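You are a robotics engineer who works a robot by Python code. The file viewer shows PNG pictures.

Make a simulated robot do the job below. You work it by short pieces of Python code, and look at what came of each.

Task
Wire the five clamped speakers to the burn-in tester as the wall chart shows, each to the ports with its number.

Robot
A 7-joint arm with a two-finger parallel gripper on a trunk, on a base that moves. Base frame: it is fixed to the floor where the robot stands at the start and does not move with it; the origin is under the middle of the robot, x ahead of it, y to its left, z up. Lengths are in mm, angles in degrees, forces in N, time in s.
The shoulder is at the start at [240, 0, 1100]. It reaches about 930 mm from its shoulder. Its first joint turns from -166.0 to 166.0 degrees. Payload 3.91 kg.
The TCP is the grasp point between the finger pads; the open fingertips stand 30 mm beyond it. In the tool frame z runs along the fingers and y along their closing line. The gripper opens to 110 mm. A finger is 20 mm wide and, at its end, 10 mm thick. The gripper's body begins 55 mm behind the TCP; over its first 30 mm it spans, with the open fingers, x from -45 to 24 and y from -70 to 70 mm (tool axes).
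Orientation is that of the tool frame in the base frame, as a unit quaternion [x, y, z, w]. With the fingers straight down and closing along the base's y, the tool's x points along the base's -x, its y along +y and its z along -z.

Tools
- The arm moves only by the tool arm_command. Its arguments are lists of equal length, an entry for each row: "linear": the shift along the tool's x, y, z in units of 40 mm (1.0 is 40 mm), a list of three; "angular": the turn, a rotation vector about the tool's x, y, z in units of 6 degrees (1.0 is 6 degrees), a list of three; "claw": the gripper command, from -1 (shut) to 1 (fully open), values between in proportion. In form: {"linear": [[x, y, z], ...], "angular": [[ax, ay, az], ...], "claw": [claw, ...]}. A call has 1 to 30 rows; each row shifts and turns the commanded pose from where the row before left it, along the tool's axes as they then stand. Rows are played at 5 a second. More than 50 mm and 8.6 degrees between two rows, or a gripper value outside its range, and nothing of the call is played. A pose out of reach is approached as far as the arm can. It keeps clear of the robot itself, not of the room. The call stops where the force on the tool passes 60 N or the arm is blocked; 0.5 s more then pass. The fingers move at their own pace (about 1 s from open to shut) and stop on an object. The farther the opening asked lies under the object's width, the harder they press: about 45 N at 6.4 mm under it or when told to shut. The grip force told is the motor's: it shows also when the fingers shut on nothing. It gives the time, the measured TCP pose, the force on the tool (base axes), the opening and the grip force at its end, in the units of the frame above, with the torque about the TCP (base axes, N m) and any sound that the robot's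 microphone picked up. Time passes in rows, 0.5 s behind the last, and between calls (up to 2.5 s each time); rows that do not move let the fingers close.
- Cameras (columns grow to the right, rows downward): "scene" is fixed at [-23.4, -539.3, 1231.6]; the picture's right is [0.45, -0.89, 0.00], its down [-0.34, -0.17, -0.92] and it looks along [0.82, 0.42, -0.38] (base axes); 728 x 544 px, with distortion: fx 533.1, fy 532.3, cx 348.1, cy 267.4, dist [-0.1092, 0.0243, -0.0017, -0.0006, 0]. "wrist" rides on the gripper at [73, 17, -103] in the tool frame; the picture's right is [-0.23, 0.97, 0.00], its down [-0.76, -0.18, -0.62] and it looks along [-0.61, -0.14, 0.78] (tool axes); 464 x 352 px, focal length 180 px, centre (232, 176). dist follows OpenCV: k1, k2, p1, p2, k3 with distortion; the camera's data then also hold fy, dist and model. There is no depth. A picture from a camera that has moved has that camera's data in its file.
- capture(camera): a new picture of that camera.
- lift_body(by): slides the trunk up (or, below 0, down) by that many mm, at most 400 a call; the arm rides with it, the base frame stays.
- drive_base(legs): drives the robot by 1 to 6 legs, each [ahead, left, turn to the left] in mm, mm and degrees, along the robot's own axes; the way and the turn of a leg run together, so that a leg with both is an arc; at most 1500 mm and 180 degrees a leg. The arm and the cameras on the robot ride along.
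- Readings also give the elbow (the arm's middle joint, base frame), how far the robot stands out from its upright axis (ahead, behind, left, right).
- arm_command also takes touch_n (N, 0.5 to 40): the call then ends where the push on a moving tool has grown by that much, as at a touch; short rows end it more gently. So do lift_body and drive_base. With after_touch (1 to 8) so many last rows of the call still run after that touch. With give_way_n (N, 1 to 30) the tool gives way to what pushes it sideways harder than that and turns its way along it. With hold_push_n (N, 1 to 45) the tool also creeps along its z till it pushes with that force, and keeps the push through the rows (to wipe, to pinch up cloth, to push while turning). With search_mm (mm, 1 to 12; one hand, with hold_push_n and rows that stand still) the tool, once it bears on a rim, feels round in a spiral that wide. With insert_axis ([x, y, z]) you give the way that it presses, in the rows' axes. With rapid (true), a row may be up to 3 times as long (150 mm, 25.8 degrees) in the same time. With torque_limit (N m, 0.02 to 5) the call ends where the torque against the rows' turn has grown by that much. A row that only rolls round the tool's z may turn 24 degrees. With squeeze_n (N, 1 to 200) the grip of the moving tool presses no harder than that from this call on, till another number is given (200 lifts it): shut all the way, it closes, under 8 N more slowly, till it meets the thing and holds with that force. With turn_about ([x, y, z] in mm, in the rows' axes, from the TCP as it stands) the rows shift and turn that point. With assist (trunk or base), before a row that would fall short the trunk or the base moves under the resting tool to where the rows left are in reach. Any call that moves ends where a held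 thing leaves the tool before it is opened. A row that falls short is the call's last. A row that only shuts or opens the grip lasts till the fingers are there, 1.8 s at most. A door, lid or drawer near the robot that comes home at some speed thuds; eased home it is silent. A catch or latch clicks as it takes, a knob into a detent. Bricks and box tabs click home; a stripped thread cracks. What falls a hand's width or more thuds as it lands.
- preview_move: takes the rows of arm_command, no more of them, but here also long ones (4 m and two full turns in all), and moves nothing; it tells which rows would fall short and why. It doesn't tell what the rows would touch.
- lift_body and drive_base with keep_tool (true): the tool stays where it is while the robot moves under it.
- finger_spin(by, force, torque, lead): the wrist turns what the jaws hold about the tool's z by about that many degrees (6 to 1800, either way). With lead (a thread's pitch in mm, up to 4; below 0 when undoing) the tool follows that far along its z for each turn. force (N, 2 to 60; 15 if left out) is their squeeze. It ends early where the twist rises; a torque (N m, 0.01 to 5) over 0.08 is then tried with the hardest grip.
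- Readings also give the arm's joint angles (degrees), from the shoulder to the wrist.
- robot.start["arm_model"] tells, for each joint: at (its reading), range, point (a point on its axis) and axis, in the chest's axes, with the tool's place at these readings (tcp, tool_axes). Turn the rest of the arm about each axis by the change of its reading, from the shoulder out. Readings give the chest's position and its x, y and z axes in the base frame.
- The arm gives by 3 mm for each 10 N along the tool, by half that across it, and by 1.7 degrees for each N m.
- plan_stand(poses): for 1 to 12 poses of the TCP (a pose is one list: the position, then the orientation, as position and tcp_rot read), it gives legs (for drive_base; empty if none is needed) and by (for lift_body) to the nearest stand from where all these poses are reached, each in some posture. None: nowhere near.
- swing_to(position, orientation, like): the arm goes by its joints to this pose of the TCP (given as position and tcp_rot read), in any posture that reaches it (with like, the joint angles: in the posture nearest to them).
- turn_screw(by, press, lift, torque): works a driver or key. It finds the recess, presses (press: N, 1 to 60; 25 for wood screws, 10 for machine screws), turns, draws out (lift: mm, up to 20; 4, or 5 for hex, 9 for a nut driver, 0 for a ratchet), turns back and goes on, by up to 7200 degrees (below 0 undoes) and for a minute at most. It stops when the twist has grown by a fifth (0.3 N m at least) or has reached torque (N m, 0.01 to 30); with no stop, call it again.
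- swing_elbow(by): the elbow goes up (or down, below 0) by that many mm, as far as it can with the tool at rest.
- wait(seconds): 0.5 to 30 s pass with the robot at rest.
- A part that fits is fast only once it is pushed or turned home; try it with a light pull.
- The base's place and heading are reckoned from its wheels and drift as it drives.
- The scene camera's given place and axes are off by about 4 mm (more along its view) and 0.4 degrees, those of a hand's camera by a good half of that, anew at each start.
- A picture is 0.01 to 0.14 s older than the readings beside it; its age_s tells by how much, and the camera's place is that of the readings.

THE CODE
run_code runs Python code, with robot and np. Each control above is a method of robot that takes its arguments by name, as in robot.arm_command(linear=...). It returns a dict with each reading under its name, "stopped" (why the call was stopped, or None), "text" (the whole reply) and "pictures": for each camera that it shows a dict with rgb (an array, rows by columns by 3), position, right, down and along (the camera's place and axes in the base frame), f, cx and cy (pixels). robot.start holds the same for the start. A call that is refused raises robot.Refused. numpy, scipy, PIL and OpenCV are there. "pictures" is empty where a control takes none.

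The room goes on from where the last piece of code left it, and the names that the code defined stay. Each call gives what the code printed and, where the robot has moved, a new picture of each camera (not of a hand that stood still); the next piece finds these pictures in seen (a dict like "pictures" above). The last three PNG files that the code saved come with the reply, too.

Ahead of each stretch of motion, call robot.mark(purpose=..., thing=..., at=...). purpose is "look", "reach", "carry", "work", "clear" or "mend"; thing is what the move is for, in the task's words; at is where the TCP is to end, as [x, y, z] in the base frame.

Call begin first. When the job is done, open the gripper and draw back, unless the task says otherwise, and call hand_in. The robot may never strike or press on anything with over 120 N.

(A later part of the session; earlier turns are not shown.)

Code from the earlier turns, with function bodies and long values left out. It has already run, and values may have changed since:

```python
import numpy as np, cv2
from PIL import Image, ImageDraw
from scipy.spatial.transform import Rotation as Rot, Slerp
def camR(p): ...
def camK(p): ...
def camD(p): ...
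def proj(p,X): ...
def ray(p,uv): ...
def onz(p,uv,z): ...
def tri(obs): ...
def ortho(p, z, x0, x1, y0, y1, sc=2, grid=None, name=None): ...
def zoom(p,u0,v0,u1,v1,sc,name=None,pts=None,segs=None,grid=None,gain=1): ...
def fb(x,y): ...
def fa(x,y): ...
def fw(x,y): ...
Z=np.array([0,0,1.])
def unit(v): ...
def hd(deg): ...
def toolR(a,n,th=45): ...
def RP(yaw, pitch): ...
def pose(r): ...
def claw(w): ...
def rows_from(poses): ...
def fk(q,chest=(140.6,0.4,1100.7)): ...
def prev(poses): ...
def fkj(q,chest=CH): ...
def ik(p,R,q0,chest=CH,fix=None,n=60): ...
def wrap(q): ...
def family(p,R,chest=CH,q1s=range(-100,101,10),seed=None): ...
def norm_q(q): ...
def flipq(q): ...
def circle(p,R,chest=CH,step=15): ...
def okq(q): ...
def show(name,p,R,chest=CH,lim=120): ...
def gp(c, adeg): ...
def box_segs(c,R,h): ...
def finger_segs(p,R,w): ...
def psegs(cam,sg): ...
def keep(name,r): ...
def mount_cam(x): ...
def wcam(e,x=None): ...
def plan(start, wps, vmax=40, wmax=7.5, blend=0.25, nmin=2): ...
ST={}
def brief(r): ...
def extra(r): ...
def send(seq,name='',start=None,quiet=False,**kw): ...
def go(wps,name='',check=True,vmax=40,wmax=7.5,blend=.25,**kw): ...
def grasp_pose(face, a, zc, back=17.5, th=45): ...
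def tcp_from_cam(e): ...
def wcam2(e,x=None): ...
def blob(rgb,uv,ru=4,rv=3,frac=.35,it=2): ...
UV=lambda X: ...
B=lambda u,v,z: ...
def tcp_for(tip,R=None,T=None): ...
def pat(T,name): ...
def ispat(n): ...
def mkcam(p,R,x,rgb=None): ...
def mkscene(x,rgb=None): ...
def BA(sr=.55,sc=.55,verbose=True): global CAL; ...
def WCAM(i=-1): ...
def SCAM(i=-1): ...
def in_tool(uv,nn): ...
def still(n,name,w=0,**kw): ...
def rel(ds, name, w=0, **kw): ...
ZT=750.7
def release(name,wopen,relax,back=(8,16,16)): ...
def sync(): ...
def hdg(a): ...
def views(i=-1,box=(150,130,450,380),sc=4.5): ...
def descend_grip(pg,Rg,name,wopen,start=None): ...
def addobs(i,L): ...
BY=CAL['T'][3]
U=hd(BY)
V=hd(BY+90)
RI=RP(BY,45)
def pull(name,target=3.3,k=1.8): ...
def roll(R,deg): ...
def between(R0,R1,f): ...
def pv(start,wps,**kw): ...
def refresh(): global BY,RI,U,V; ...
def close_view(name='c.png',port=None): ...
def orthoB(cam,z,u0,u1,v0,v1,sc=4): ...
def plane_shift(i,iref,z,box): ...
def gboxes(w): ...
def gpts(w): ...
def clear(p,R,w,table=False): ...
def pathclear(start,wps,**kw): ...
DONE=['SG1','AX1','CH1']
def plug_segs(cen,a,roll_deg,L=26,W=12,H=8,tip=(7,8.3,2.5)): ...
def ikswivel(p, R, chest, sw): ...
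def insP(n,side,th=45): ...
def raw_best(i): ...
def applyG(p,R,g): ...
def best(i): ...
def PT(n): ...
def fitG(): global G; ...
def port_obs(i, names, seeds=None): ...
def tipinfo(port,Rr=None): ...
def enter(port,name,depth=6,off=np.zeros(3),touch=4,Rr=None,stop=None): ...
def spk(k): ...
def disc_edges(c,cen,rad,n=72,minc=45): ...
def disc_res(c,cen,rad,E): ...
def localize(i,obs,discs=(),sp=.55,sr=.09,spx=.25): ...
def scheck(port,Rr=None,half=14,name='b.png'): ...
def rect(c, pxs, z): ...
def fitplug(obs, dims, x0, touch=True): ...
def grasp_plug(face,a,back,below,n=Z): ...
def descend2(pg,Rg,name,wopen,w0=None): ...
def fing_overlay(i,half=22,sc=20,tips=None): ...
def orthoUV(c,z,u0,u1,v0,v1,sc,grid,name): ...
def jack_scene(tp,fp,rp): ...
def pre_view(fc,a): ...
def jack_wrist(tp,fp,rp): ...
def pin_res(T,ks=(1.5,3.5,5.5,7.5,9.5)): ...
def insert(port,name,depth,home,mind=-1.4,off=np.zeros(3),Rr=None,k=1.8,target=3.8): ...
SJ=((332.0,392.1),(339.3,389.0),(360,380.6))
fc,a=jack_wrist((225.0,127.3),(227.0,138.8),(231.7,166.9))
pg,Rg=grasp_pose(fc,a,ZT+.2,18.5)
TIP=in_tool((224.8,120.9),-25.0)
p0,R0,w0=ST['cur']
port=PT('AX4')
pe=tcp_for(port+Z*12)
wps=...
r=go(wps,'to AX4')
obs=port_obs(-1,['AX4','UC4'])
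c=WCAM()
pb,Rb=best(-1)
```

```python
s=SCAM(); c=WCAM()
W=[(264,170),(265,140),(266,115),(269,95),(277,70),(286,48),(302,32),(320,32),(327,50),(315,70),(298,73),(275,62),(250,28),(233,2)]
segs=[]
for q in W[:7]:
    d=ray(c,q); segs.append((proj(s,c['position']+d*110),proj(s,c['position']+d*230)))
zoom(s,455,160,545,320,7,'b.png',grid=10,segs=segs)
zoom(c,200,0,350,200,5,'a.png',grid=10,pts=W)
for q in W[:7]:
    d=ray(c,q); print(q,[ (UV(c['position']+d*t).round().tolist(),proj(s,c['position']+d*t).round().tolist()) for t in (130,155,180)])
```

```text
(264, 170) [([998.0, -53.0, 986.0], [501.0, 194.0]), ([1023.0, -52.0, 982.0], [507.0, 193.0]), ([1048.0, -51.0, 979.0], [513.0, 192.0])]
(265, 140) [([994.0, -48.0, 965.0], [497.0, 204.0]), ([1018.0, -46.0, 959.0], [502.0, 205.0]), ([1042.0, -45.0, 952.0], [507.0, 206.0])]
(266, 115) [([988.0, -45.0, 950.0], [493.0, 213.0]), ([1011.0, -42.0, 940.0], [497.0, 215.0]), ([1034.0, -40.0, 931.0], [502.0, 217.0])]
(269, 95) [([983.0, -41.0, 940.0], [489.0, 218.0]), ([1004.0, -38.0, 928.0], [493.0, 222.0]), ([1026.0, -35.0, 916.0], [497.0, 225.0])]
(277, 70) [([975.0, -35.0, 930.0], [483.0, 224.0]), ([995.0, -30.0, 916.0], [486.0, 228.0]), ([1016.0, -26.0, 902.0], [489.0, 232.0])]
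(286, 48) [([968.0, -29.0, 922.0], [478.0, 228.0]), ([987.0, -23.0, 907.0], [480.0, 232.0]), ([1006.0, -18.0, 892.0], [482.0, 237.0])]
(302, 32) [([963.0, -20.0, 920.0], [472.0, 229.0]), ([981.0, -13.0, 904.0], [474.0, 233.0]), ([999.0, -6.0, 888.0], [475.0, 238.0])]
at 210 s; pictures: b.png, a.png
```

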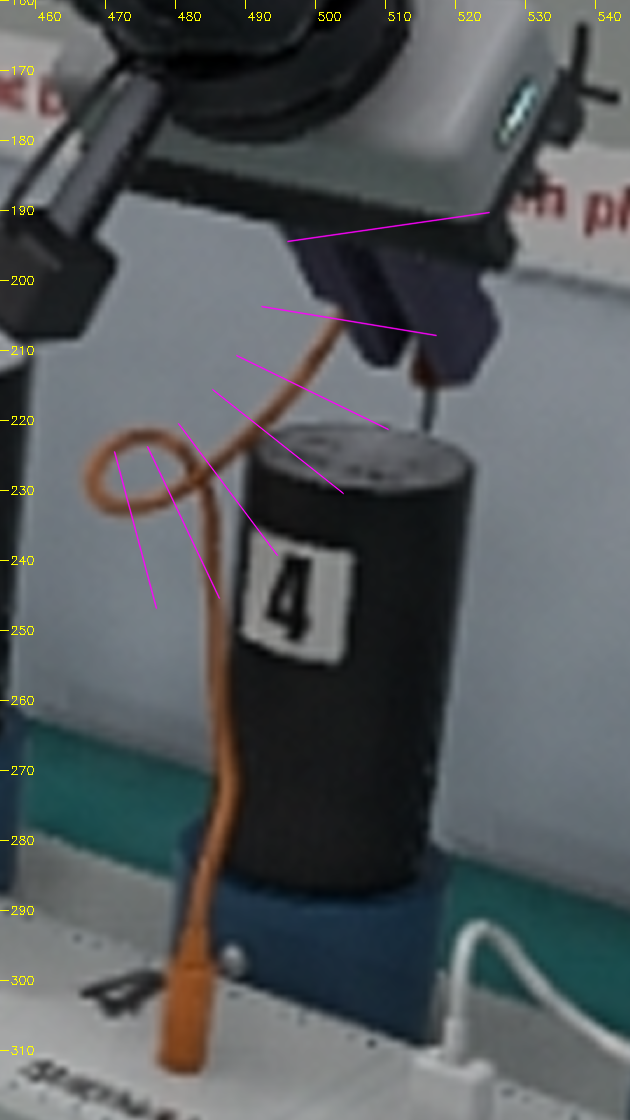

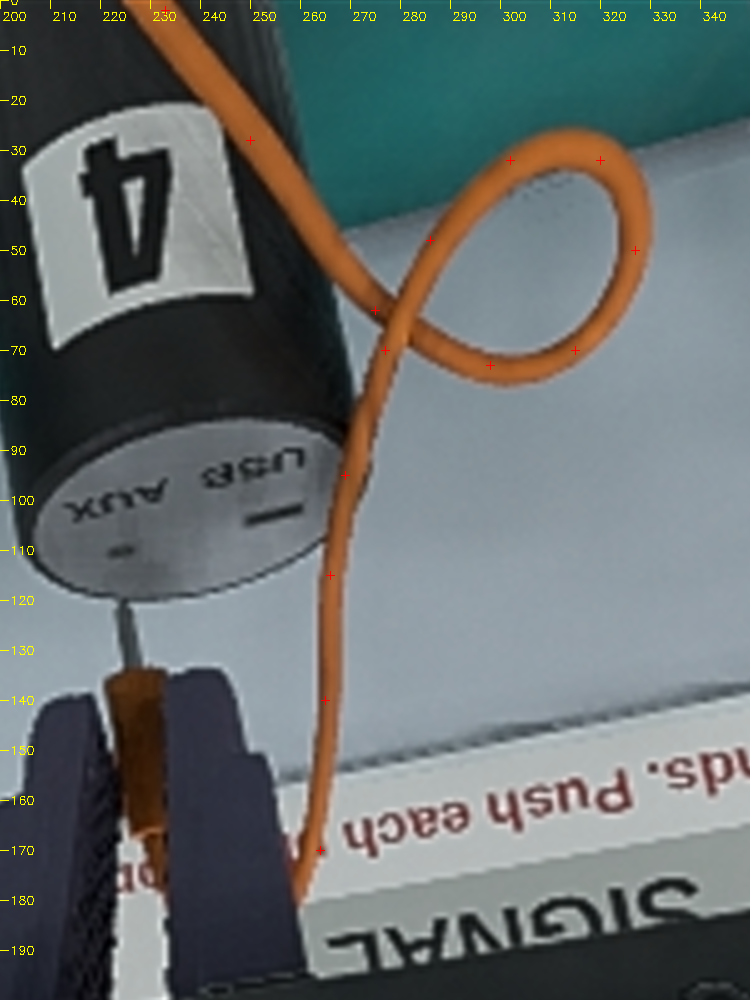

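```python
src=r'''
from scipy.optimize import minimize
def qmul(a,b):
    return np.concatenate([a[...,3:]*b[...,:3]+b[...,3:]*a[...,:3]+np.cross(a[...,:3],b[...,:3]),a[...,3:]*b[...,3:]-(a[...,:3]*b[...,:3]).sum(-1,keepdims=True)],-1)
def qcon(a): return a*np.array([-1,-1,-1,1.])
def d3(q): x,y,z,w=q.T; return np.c_[2*(x*z+w*y),2*(y*z-w*x),1-2*(x*x+y*y)]
def d3T(q,g):
    x,y,z,w=q.T; a,b,c=g.T
    return np.c_[2*z*a-2*w*b-4*x*c,2*w*a+2*z*b-4*y*c,2*x*a+2*y*b,2*y*a-2*x*b]
class Rod:
    # works in bench axes (u,v,z); frames: z along the lead, y = the plug's top face (rest normal); turn>0: U bends to the left of the way
    def __init__(s,L=385,rad=21,turn=1,N=36,ell=75,tw=.8):
        s.N=N; s.ds=L/N; s.ell=ell; s.K=np.array([1,1,tw]); sj=np.arange(N+1)*s.ds
        k=np.clip((np.pi*rad/2-np.abs(sj-L/2))/s.ds+.5,0,1); k*=np.pi*1.02/k.sum()
        s.k0=np.c_[np.zeros(N+1),turn*np.sin(k/2),np.zeros(N+1)]; s.cyl=[]; s.floor=True
    def pts(s,q=None): q=s.q if q is None else q; return s.p0+np.vstack([np.zeros(3),np.cumsum(d3(q)*s.ds,0)])
    def E(s,x):
        r=x.reshape(-1,4); nr=np.linalg.norm(r,axis=1,keepdims=True); q=r/nr; Q=np.vstack([s.q0,q,s.q1]); D=qmul(qcon(Q[:-1]),Q[1:]); e=D[:,:3]-s.k0
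        wt=np.ones((s.N+1,1)); wt[[0,-1]]=2; En=(2*wt*s.K*e*e).sum()/s.ds; gD=np.c_[4*wt*s.K*e/s.ds,np.zeros(s.N+1)]
        gq=qmul(Q[:-1],gD)[:-1]+qmul(Q[1:],qcon(gD))[1:]
        P=s.pts(q); gP=np.zeros_like(P); w=s.ds/s.ell**3; En+=w*P[:,2].sum(); gP[:,2]+=w
        d=P[-1]-s.p1; En+=.002*d@d; gP[-1]+=.004*d; kc=.002
        for cu,cv,rr,top in s.cyl:
            h=P[:,:2]-[cu,cv]; hn=np.linalg.norm(h,axis=1); a=rr+2-hn; b=top+2-P[:,2]; m=(a>0)&(b>0); side=m&(a<b); tp=m&(a>=b)
            En+=kc*((a[side]**2).sum()+(b[tp]**2).sum()); gP[side,:2]-=2*kc*(a/hn)[side,None]*h[side]; gP[tp,2]-=2*kc*b[tp]
        a=P[:,0]-844; b=801.7-P[:,2]; m=(a>0)&(b>0); side=m&(a<b); tp=m&(a>=b)
        En+=kc*((a[side]**2).sum()+(b[tp]**2).sum()); gP[side,0]+=2*kc*a[side]; gP[tp,2]-=2*kc*b[tp]
        b=np.clip(ZT+2-P[:,2],0,None); En+=kc*(b*b).sum(); gP[:,2]-=2*kc*b
        gt=np.cumsum(gP[::-1],0)[::-1][1:]*s.ds; gq=gq+d3T(q,gt); gq=(gq-q*(gq*q).sum(1,keepdims=True))/nr
        return En*100,gq.ravel()*100
    def ends(s,p0=None,R0=None,p1=None,R1=None):
        if p0 is not None:
            q=Rot.from_matrix(R0).as_quat(); s.q0=q*np.sign(q@s.q0) if hasattr(s,'q0') else q; s.p0=np.array(p0,float)
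        if p1 is not None:
            q=Rot.from_matrix(R1).as_quat(); s.q1=q*np.sign(q@(s.q1 if hasattr(s,'q1') else s.q[-1])); s.p1=np.array(p1,float)
    def rest(s):
        q=[s.q0]
        for k in s.k0[:-1]: q.append(qmul(q[-1],np.r_[k,np.sqrt(1-k@k)]))
        s.q=np.array(q[1:])
    def relax(s,it=300):
        o=minimize(s.E,s.q.ravel(),jac=True,method='L-BFGS-B',options=dict(maxiter=it,maxcor=25,ftol=1e-13,gtol=1e-6)); q=o.x.reshape(-1,4); s.q=q/np.linalg.norm(q,axis=1,keepdims=True); s.en=o.fun; return o.fun
    def move(s,end,wps,n=8,it=150):
        for p,R in wps:
            pa,qa=(s.p0,s.q0) if end==0 else (s.p1,s.q1); pa=pa.copy(); Ra=Rot.from_quat(qa).as_matrix()
            for f in np.arange(1,n+1)/n:
                a=(pa+(p-pa)*f,between(Ra,R,f)); s.ends(*a) if end==0 else s.ends(None,None,*a); s.relax(it)
        s.relax(1500)
def fr(t,n): t=unit(t); n=unit(n-t*(n@t)); return np.array([np.cross(n,t),n,t]).T
def toW(P): return P[:,:1]*U+P[:,1:2]*V+P[:,2:]*Z
def rz(d): return Rot.from_rotvec([0,0,np.radians(d)]).as_matrix()
'''
open('lib11.py','w').write(src); exec(src)
import copy,time
EX=np.array([1.,0,0]); EY=np.array([0,1.,0])
def simO(roll,ell=75,tw=.8):
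    r=Rod(turn=1,ell=ell,tw=tw); r.cyl=[(1014,v,31,925) for v in (-202.4,-62.5,77.4)]
    r.ends(np.array([645,-88,755.]),fr(EX,Z)); r.rest(); r.ends(None,None,r.pts()[-1],Rot.from_quat(r.q[-1]).as_matrix()); 
    Rf=fr(-EX,Z)
    r.move(0,[(np.array([680,-88,820.]),fr(EX+.2*Z,Z)),(np.array([800,-90,900.]),fr(EX+Z,Z)),(np.array([895.4,-95,839.]),fr(Z,-EX))],n=4,it=80)
    Rr=Rot.from_rotvec([np.radians(roll),0,0]).as_matrix()
    r.move(1,[(np.array([640,-40,756.]),Rot.from_rotvec([np.radians(roll/2),0,0]).as_matrix()@Rf),(np.array([640,-40,756.]),Rr@Rf)],n=3,it=80)
    Ry=lambda d:Rot.from_rotvec([0,-np.radians(d),0]).as_matrix()
    r.move(1,[(np.array([660,-45,820.]),Ry(5)@Rr@Rf),(np.array([820,-105,980.]),Ry(50)@Rr@Rf),(np.array([985,-94,1015.]),Ry(88)@Rr@Rf),(np.array([1019,-77,987.]),Ry(90)@Rr@Rf)],n=4,it=100)
    return r
t=time.time(); rods={ro:simO(ro) for ro in (0,-90,-150,90)}; print(time.time()-t)
ims=[]
for ro,r_ in rods.items():
    P=toW(r_.pts()); q=proj(c,P); q2=proj(s,P)
    ims.append(np.vstack([zoom(c,120,0,400,220,1.25,None,segs=list(zip(q[:-1],q[1:]))),zoom(s,430,150,570,320,2.5,None,segs=list(zip(q2[:-1],q2[1:])))]))
    print(ro,r_.en,r_.pts()[-1]-r_.p1)
Image.fromarray(np.hstack(ims)).save('a.png')
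```

```text
25.406931161880493
0 95.21795481052641 [-0.06 -0.03 -0.17]
-90 93.91761632998009 [-0.02  0.   -0.15]
-150 94.34455910214442 [-0.03  0.   -0.15]
90 93.82440897206689 [-0.04  0.01 -0.16]
at 210 s; pictures: a.png
```

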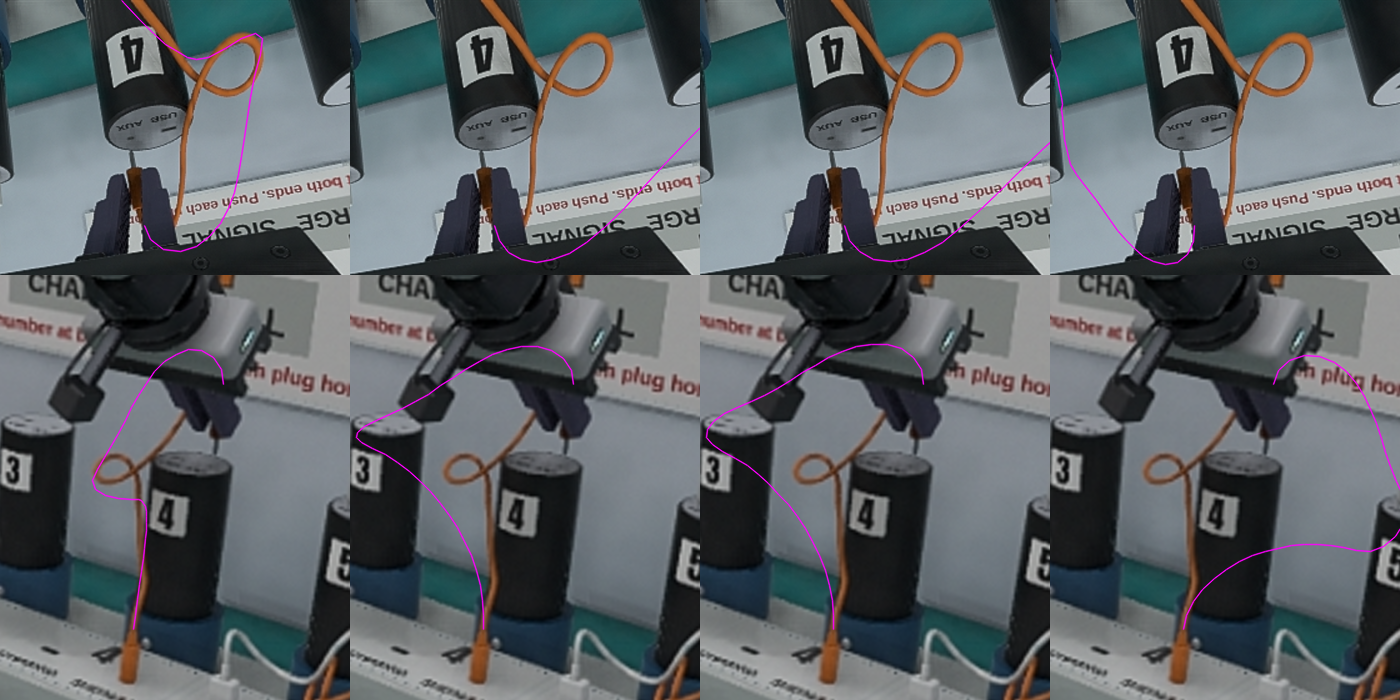

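```python
from scipy.spatial import cKDTree
S=[(503,205),(497,215),(491,221),(484,228),(476,232),(470,232),(468,228),(471,223),(477,222),(483,226),(485,235),(486,255),(487.5,270),(485,283),(483,292)]
def dens(P): t=np.linspace(0,len(P)-1,400); return np.array([np.interp(t,np.arange(len(P)),P[:,k]) for k in range(3)]).T
def score(r_):
    P=toW(dens(r_.pts())); return np.sqrt(np.mean(np.r_[cKDTree(proj(c,P)).query(np.array(W,float))[0]*.8,cKDTree(proj(s,P)).query(np.array(S,float))[0]*2]**2))
t=time.time(); out=[]
for ell,tw in((45,1),(45,6),(70,6)):
    for ro in (0,-60,60):
        r_=simO(ro,ell,tw); out.append((score(r_),ell,tw,ro,r_)); print(out[-1][:4],round(time.time()-t))
out.sort(key=lambda x:x[0]); ims=[]
for o in out[:4]:
    P=toW(o[4].pts()); q=proj(c,P); q2=proj(s,P)
    ims.append(np.vstack([zoom(c,120,0,400,220,1.25,None,segs=list(zip(q[:-1],q[1:]))),zoom(s,430,150,570,320,2.5,None,segs=list(zip(q2[:-1],q2[1:])))]))
Image.fromarray(np.hstack(ims)).save('a.png')
```

```text
(np.float64(76.48647592814709), 45, 1, 0) 6
(np.float64(21.19539481779211), 45, 1, -60) 12
(np.float64(22.307068744255055), 45, 1, 60) 19
(np.float64(78.74435996054329), 45, 6, 0) 24
(np.float64(81.11106134184298), 45, 6, -60) 30
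(np.float64(28.751027527341456), 45, 6, 60) 37
(np.float64(32.24101295992725), 70, 6, 0) 42
(np.float64(89.42350318510736), 70, 6, -60) 49
(np.float64(86.09043027408909), 70, 6, 60) 55
at 210 s; pictures: a.png
```

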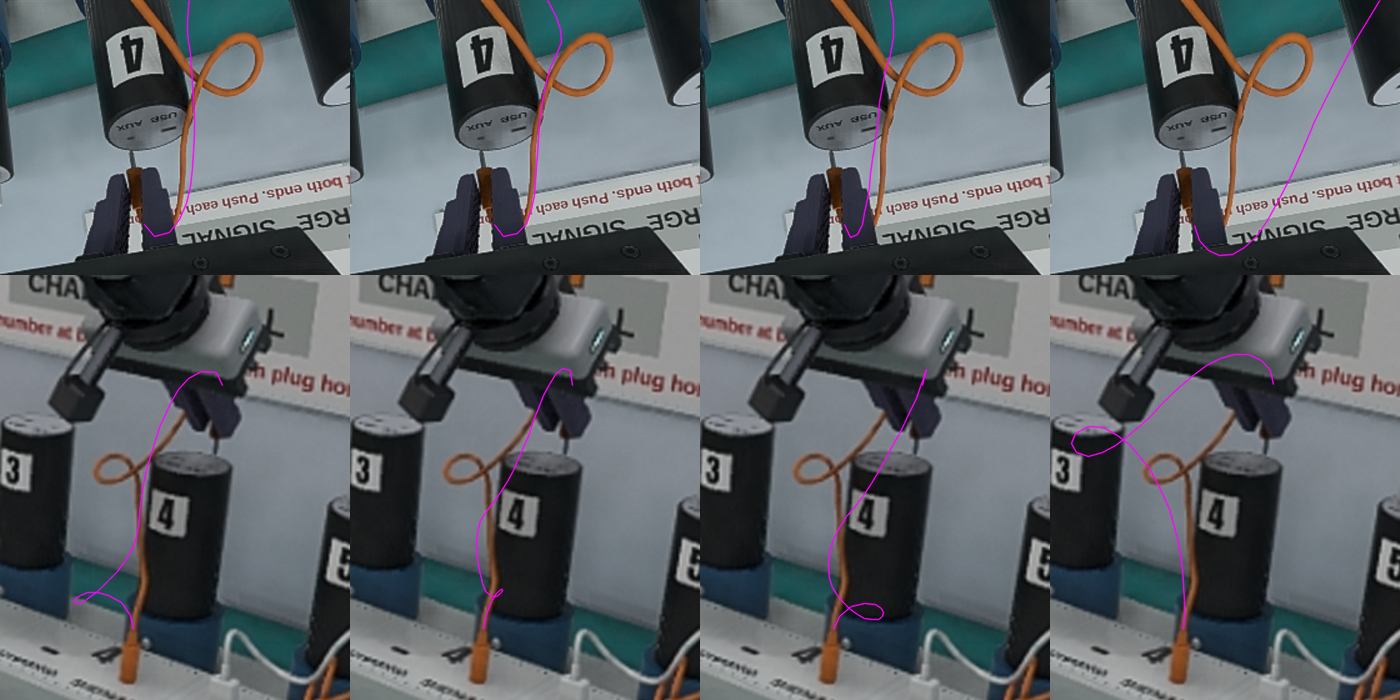

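```python
TIP=in_tool((224.7,120.7),-24.7)
robot.mark(purpose='work',thing='orange lead plug into AUX of speaker 4',at=tcp_for(port-Z*14).round(1).tolist())
insert(port,'AX4',9,-14,k=1.75)
zoom(WCAM(),170,0,350,200,5,'a.png',grid=10); zoom(SCAM(),455,160,545,320,7,'b.png',grid=10)
```

```text
enter AX4 11 rows t 212.2 p [918.9, -385.6, 968.2] F [0.1, -0.8, 0.3] T [0.0, -0.02, 0.01] w 10.4 gf 45 q [13, 106, 106, 86, -61, -70, -90] stop stopped in row 9: the force on the tool changed by as much as was asked; the commanded pose now lies on the row's line, as far along as the tool got | joints allow a turn about the tool's z of: [270.0, -160.0] | stopped in row 9: the force on the tool changed by as much as was asked; the commanded pose now lies on the row's line, as far along as the tool got
    err [3.24 4.68 6.04] [-0.03 -0.02  0.13]
   tip-port [-0.92  0.41 -2.39] rot [-0.1  -0.03 -0.13]
push AX4 t 213.8 p [918.2, -386.2, 955.8] F [0.0, -0.1, 14.4] T [-0.03, -0.25, 0.03] w 10.4 gf 44 q [13, 105, 107, 87, -58, -70, -92] stop None | mean force: [0.48, -0.03, 8.24] | joints allow a turn about the tool's z of: [270.0, -150.0] | heard: snap
   tip-port [ -0.25  -0.36 -14.42] rot [-0.41 -0.96 -0.18]
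pull AX4 t 215.1 p [919.1, -385.6, 956.3] F [-1.5, -0.3, -4.6] T [0.04, 0.11, -0.02] w 10.4 gf 45 q [13, 105, 106, 86, -60, -70, -91] stop None | mean force: [-0.29, -0.53, -3.75] | joints allow a turn about the tool's z of: [270.0, -160.0]
   tip-port [ -0.58   0.53 -14.14] rot [ 0.09  0.21 -0.04]
at 215 s; pictures: scene, wrist, a.png, b.png
```

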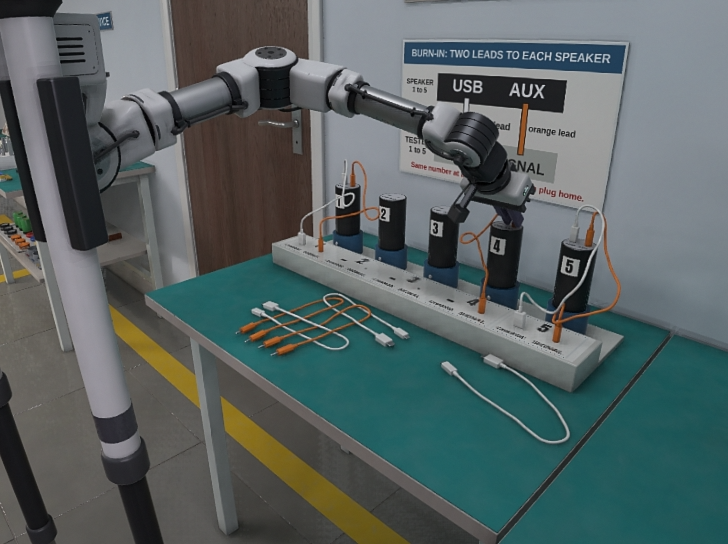

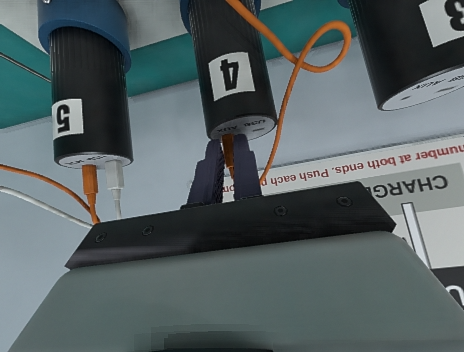

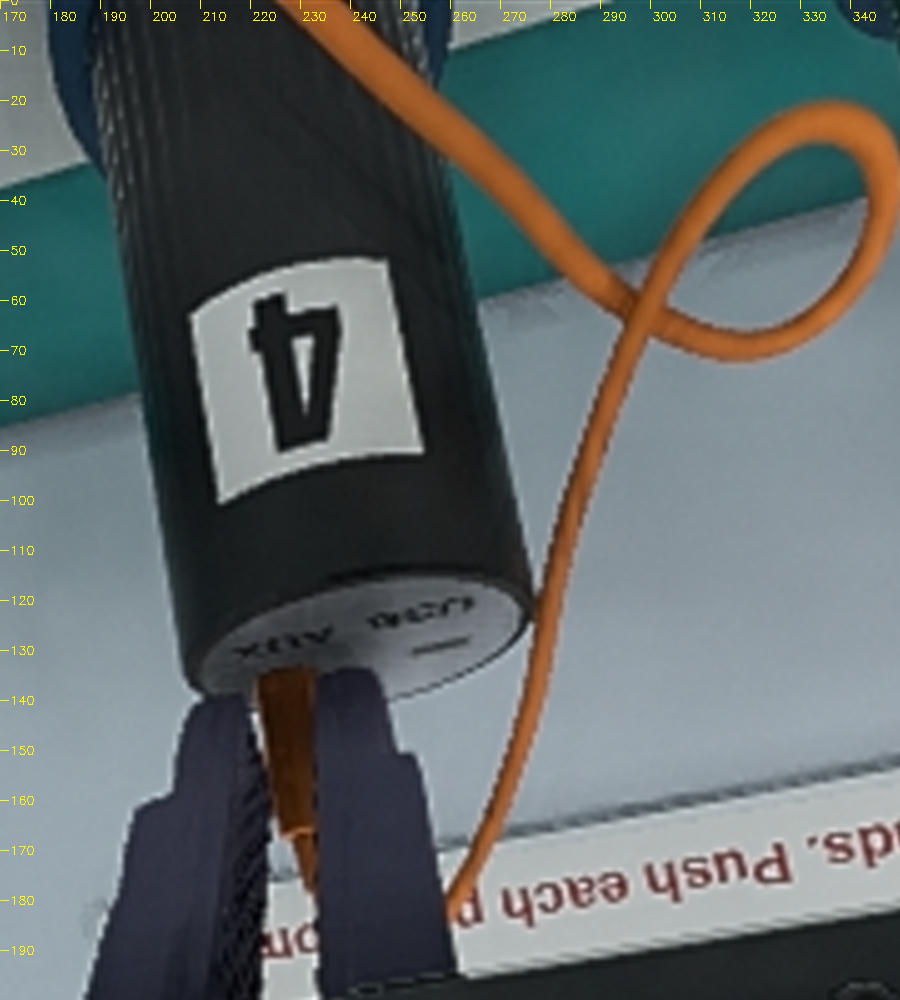

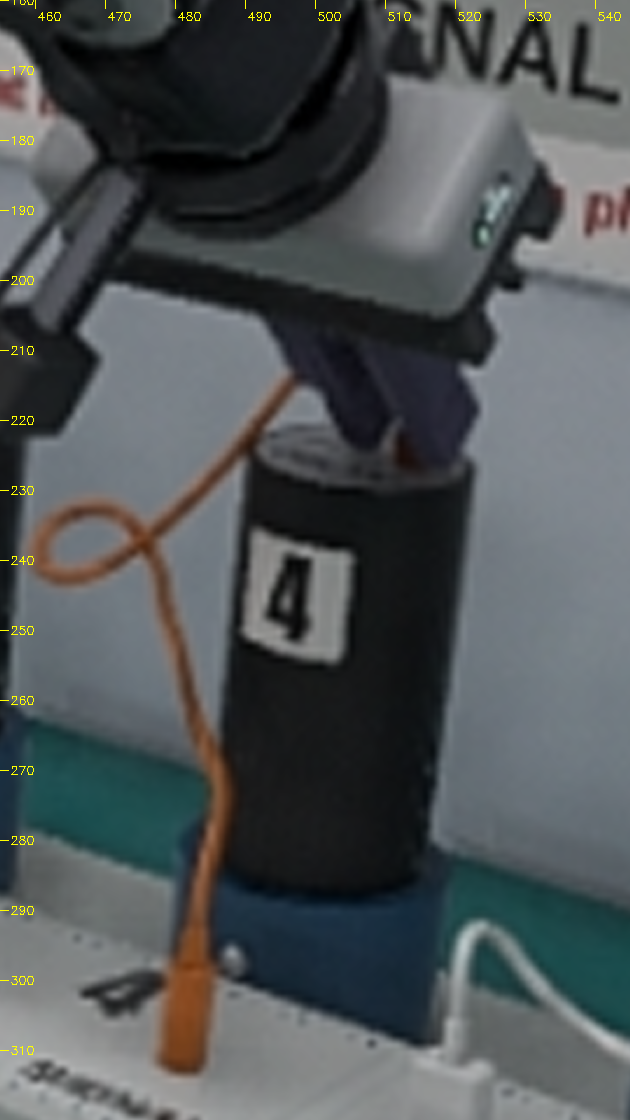

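```python
r=release('orange lead plug in AUX of speaker 4',19,2.0,back=(8,18,22)); DONE.append('AX4')
s=SCAM(); orthoUV(s,ZT+2.5,690,870,-360,-80,5,10,'a.png'); zoom(s,430,340,590,460,8,'b.png',grid=10)
```

```text
release t 216.8 p [888.4, -375.9, 990.7] F [-0.2, 0.4, -1.2] T [-0.02, 0.03, -0.04] w 19.4 gf 0 q [11, 108, 103, 93, -62, -74, -93] stop None | joints allow a turn about the tool's z of: [270.0, -170.0]
at 217 s; pictures: scene, wrist, a.png, b.png
```

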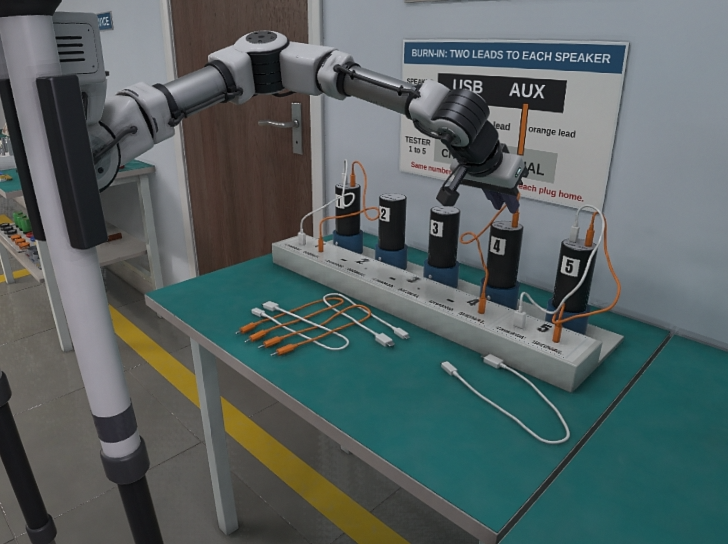

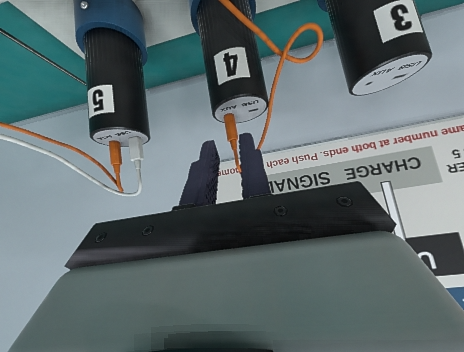

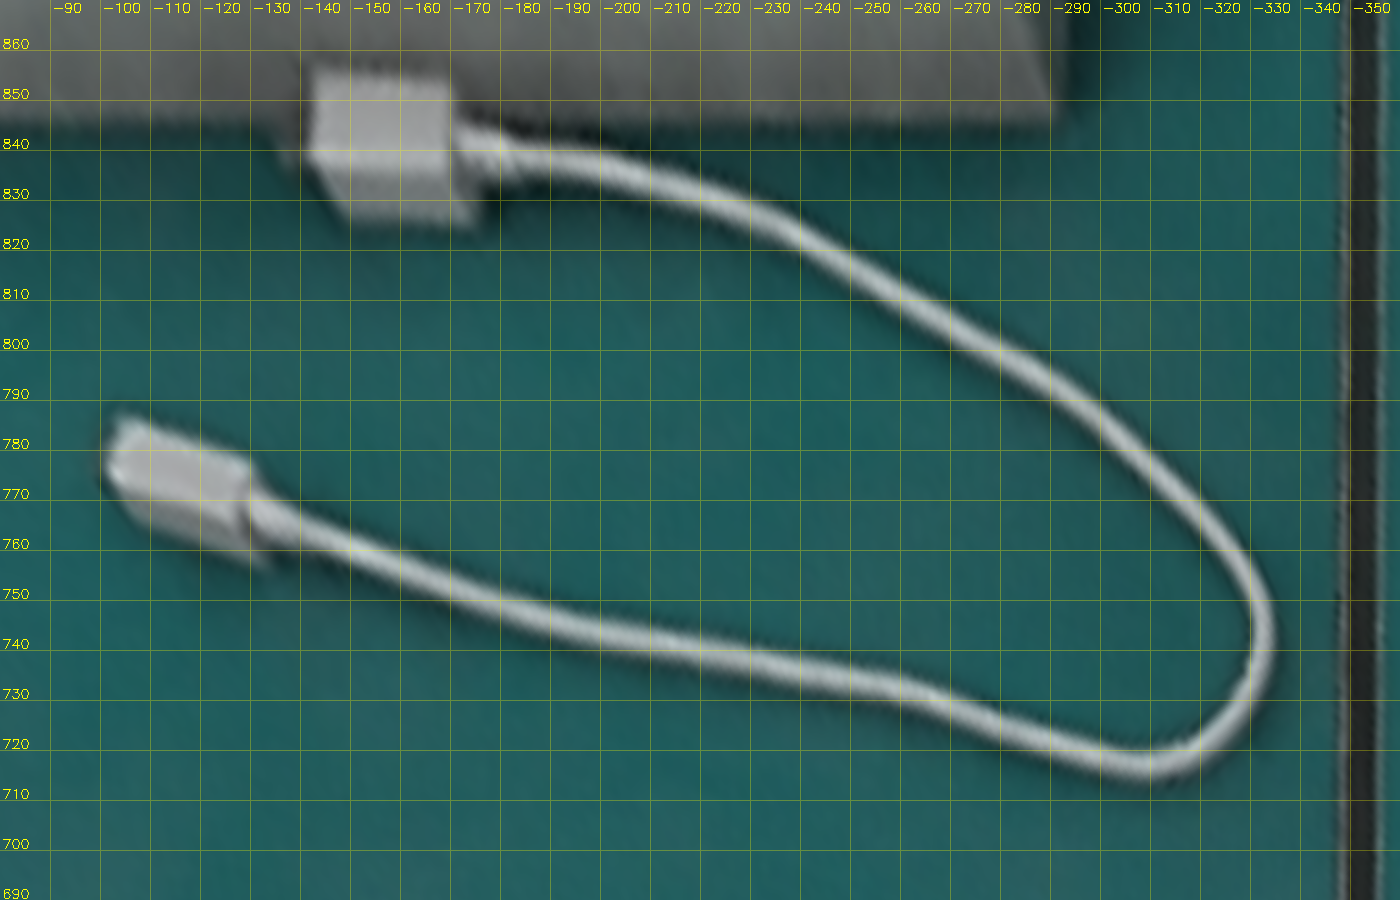

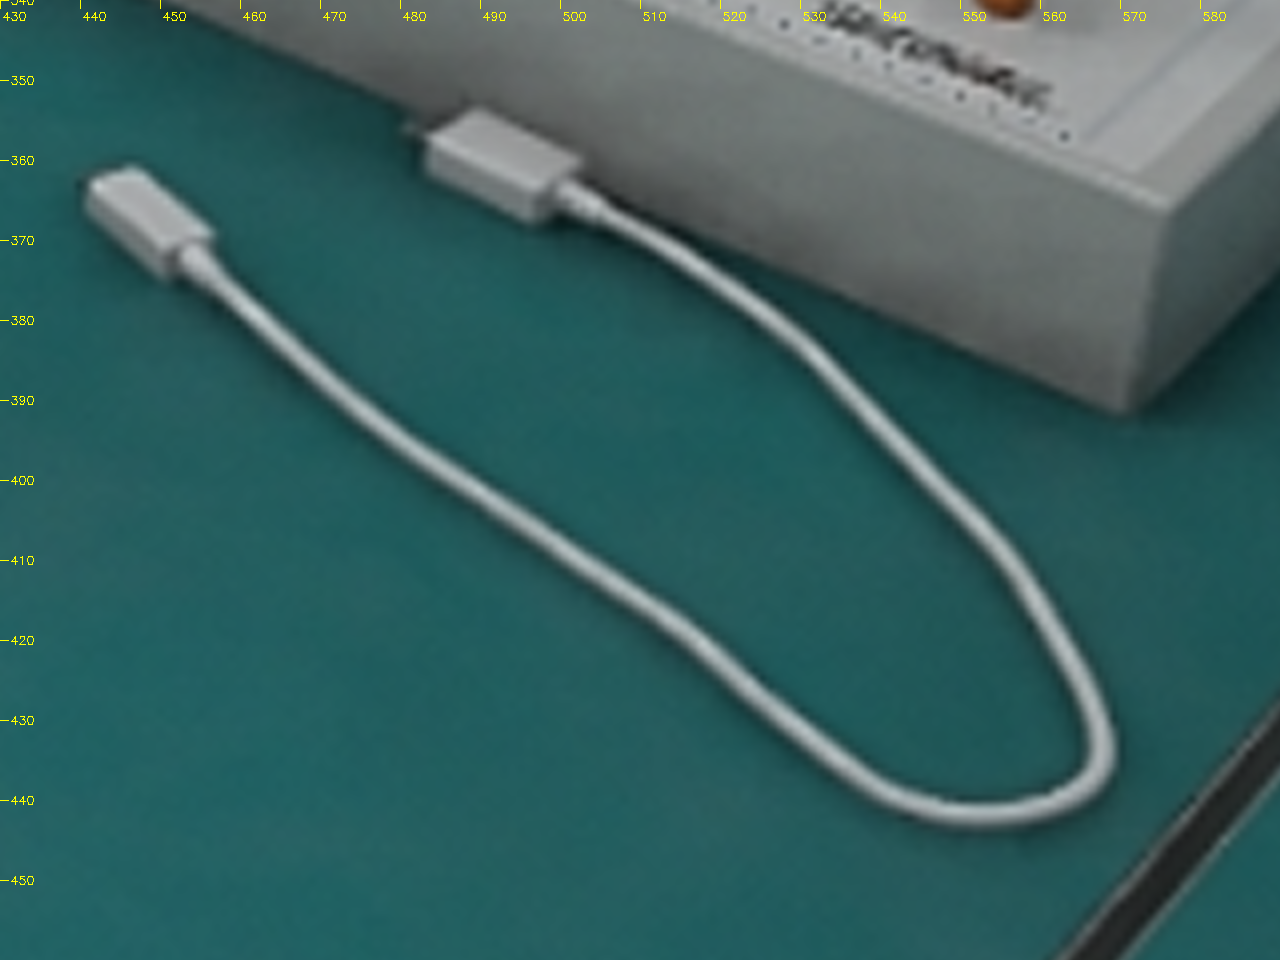

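```python
sync(); p0,R0,w0=ST['cur']
def cpose(u,v,hrel,th,z=ZT+.3):
    R=toolR(hd(BY+hrel),Z,th); return B(u,v,z)-R@np.array([-10,0,30.]),R
for th in (10,15,20,25,30):
    pg,Rg=cpose(813,-254,60,th)
    wps=[(p0-U*110-V*30,between(R0,Rg,.35),18),(pg+Z*110-U*20,between(R0,Rg,.92),16),(pg+Z*20,Rg,16),(pg,Rg,16)]
    print(th,pathclear(ST['cur'],wps),pv(ST['cur'],wps))
for (u,v,h) in ((800,-212,50),(795,-205,35),(790,-200,25)):
    pg2,Rg2=cpose(u,v,h,45)
    wps=[(p0-U*110-V*30,between(R0,Rg2,.35),18),(pg2+Z*110-U*20,between(R0,Rg2,.92),16),(pg2+Z*20,Rg2,27),(pg2,Rg2,27)]
    print(u,v,h,pathclear(ST['cur'],wps),pv(ST['cur'],wps))
```

```text
10 (21, 19, (2.8, 'tester', np.str_('finR'))) (21, 'every row is in reach')
15 (21, 19, (4.1, 'tester', np.str_('finR'))) (21, 'every row is in reach')
20 (22, 20, (5.4, 'tester', np.str_('finR'))) (22, 'every row is in reach')
25 (22, 20, (6.7, 'tester', np.str_('finR'))) (22, 'every row is in reach')
30 (22, 20, (8.1, 'tester', np.str_('finR'))) (22, 'would fall short: row 21 (row 21: the arm is stretched; short by 7.0 mm and 0.0 degrees; the last pose is in reach with the trunk moved by -50.0 mm; with assist the robot looks for a place from which the rows are in reach)')
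800 -212 50 (23, 21, (18.9, 'tester', np.str_('tipR'))) (23, 'every row is in reach')
795 -205 35 (25, 24, (25.9, 'tester', np.str_('tipR'))) (25, 'every row is in reach')
790 -200 25 (26, 0, (33.1, 'AX4', np.str_('tipR'))) (26, 'every row is in reach')
at 217 s; pictures: scene, wrist
```

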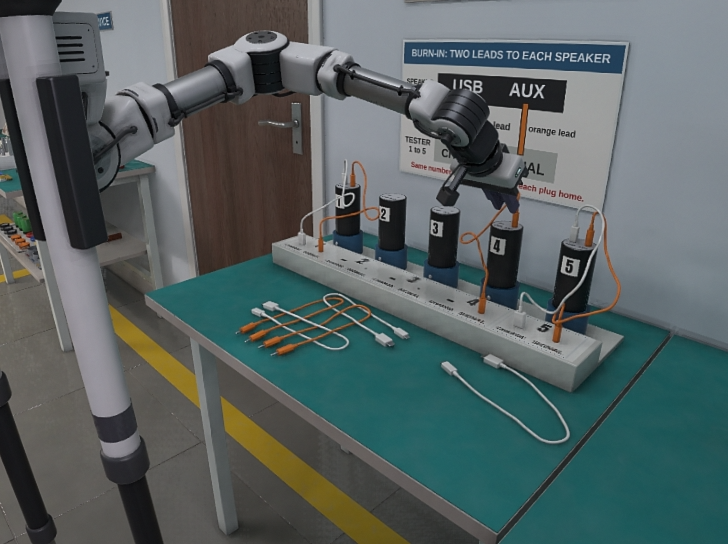

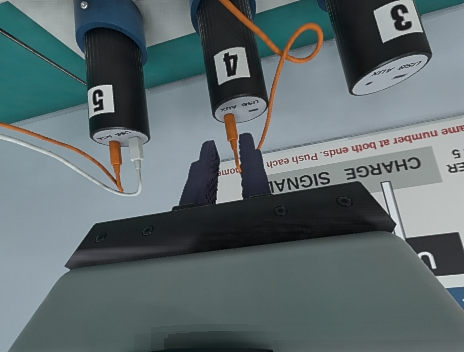

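```python
pg,Rg=cpose(811,-259,60,20)
wps=[(p0-U*120-V*30,between(R0,Rg,.35),18),(pg+Z*110-U*30,between(R0,Rg,.92),16),(pg+Z*45-U*12,Rg,16),(pg+Z*18-U*7,Rg,16)]
print(pathclear(ST['cur'],wps))
robot.mark(purpose='mend',thing='white lead whose big plug was dragged against the tester',at=pg.round(1).tolist())
r=go(wps,'to W4 cable')
c=WCAM(); pb,Rb=best(-1); print(UV(pb+Rb@np.array([-10,0,30])))
zoom(c,150,40,330,210,6,'a.png',grid=10,pts=proj(c,np.array([B(u,v,ZT+2.5) for u,v in((837,-200),(828,-230),(817,-250),(811,-259),(800,-280))])))
zoom(SCAM(),430,300,620,460,6,'b.png',grid=10)
```

```text
(21, 20, (14.4, 'tester', np.str_('finR')))
to W4 cable 21 rows t 221.4 p [684.4, -501.0, 799.0] F [-0.9, 0.8, 0.0] T [-0.02, 0.0, 0.0] w 16.6 gf 0 q [56, 86, 106, 38, -86, -91, 43] stop None | joints allow a turn about the tool's z of: [120.0, -210.0]
    err [ 6.5   2.63 -1.61] [-0.25 -0.31  0.5 ]
[ 806.47 -258.83  767.57]
at 221 s; pictures: scene, wrist, a.png, b.png
```

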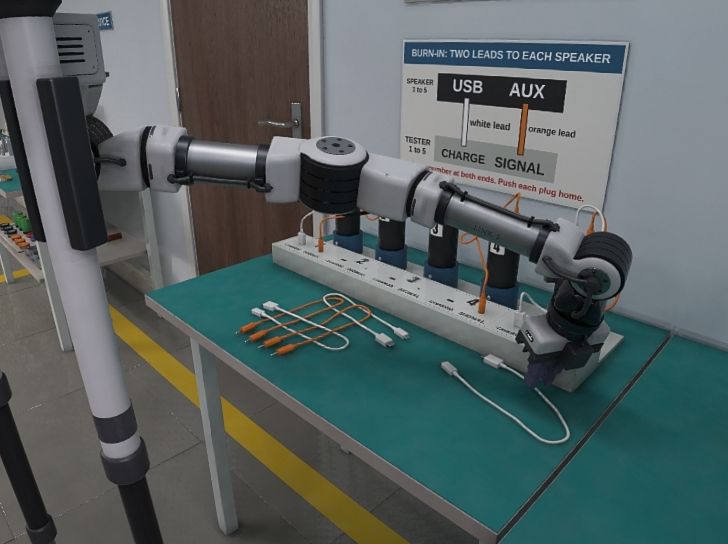

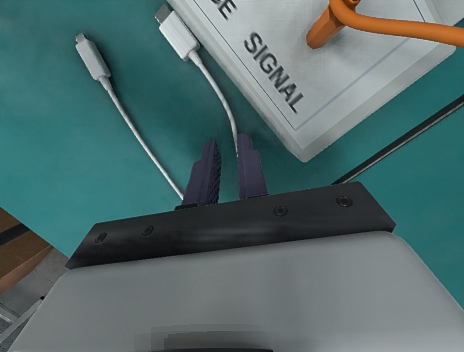

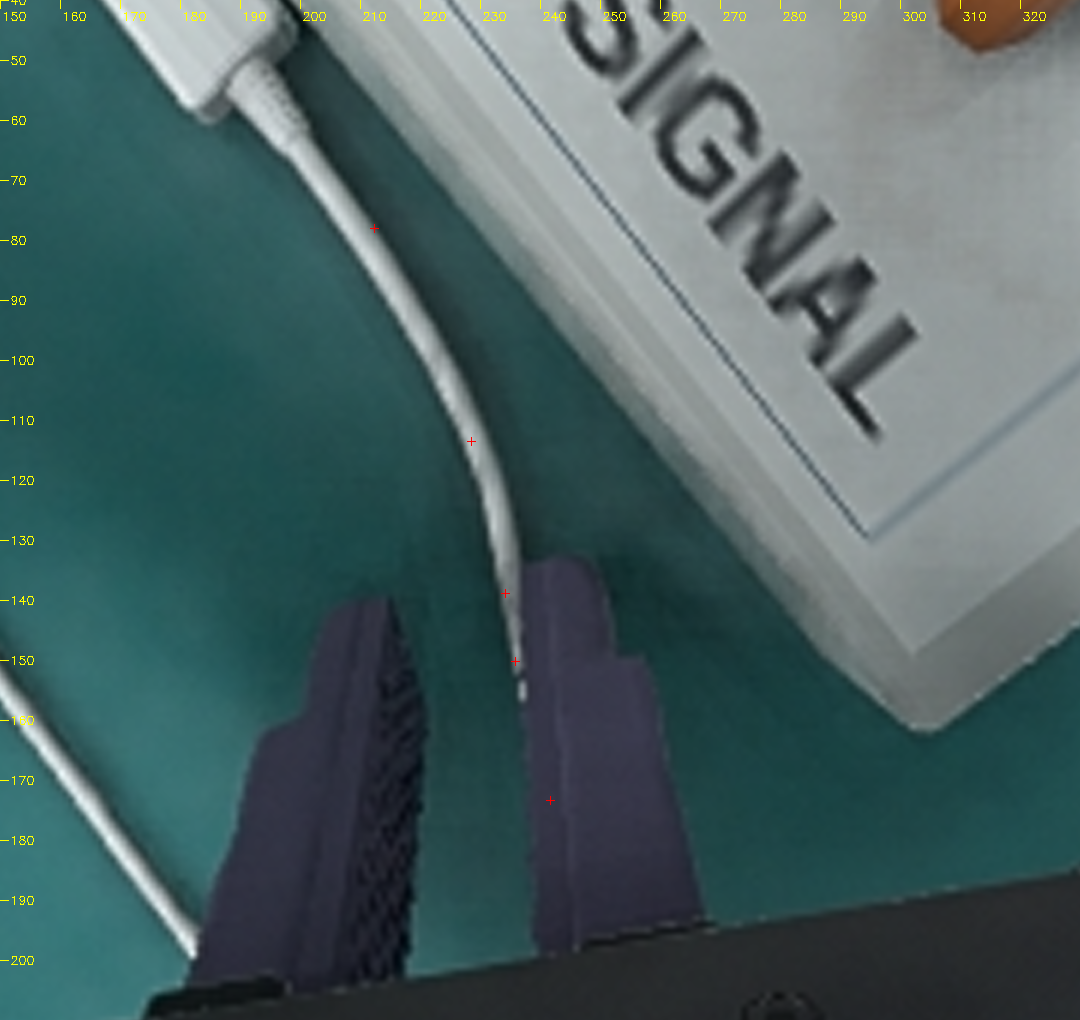

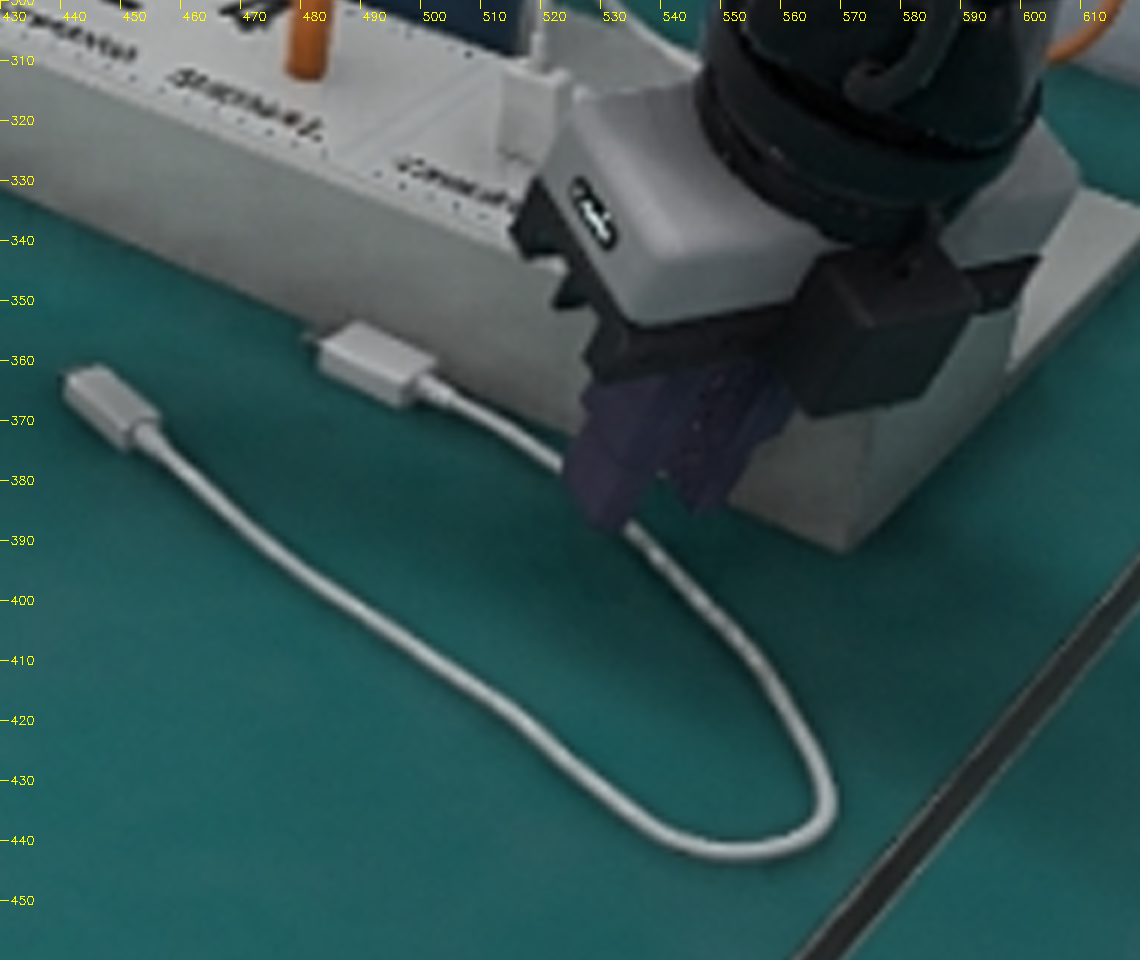

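```python
pg,Rg=cpose(811.5,-259,60,20,ZT-.6); st=(pb,Rb,16); h=pb[2]-pg[2]
seq=[(pg+Z*h*k+(pb-pg-Z*h)*m,Rg,16) for k,m in((.72,.35),(.4,0),(.17,0),(.05,0),(0,0))]+[(pg,Rg,1.3)]*2
r=send(seq,'pinch W4',start=st); pb,Rb=best(-1); print(UV(pb+Rb@np.array([-10,0,30]))-[0,0,ZT])
zoom(WCAM(),170,80,290,200,8,'a.png',grid=10)
```

```text
pinch W4 7 rows t 223.3 p [688.3, -503.8, 781.7] F [0.2, 0.7, -0.8] T [0.0, -0.01, 0.01] w 1.5 gf 45 q [58, 84, 106, 32, -85, -90, 47] stop None | mean force: [-0.13, -0.34, 0.31] | joints allow a turn about the tool's z of: [120.0, -220.0]
    err [ 3.3   2.24 -0.01] [0.3  0.04 0.14]
[ 810.23 -260.37   -0.57]
at 223 s; pictures: scene, wrist, a.png
```

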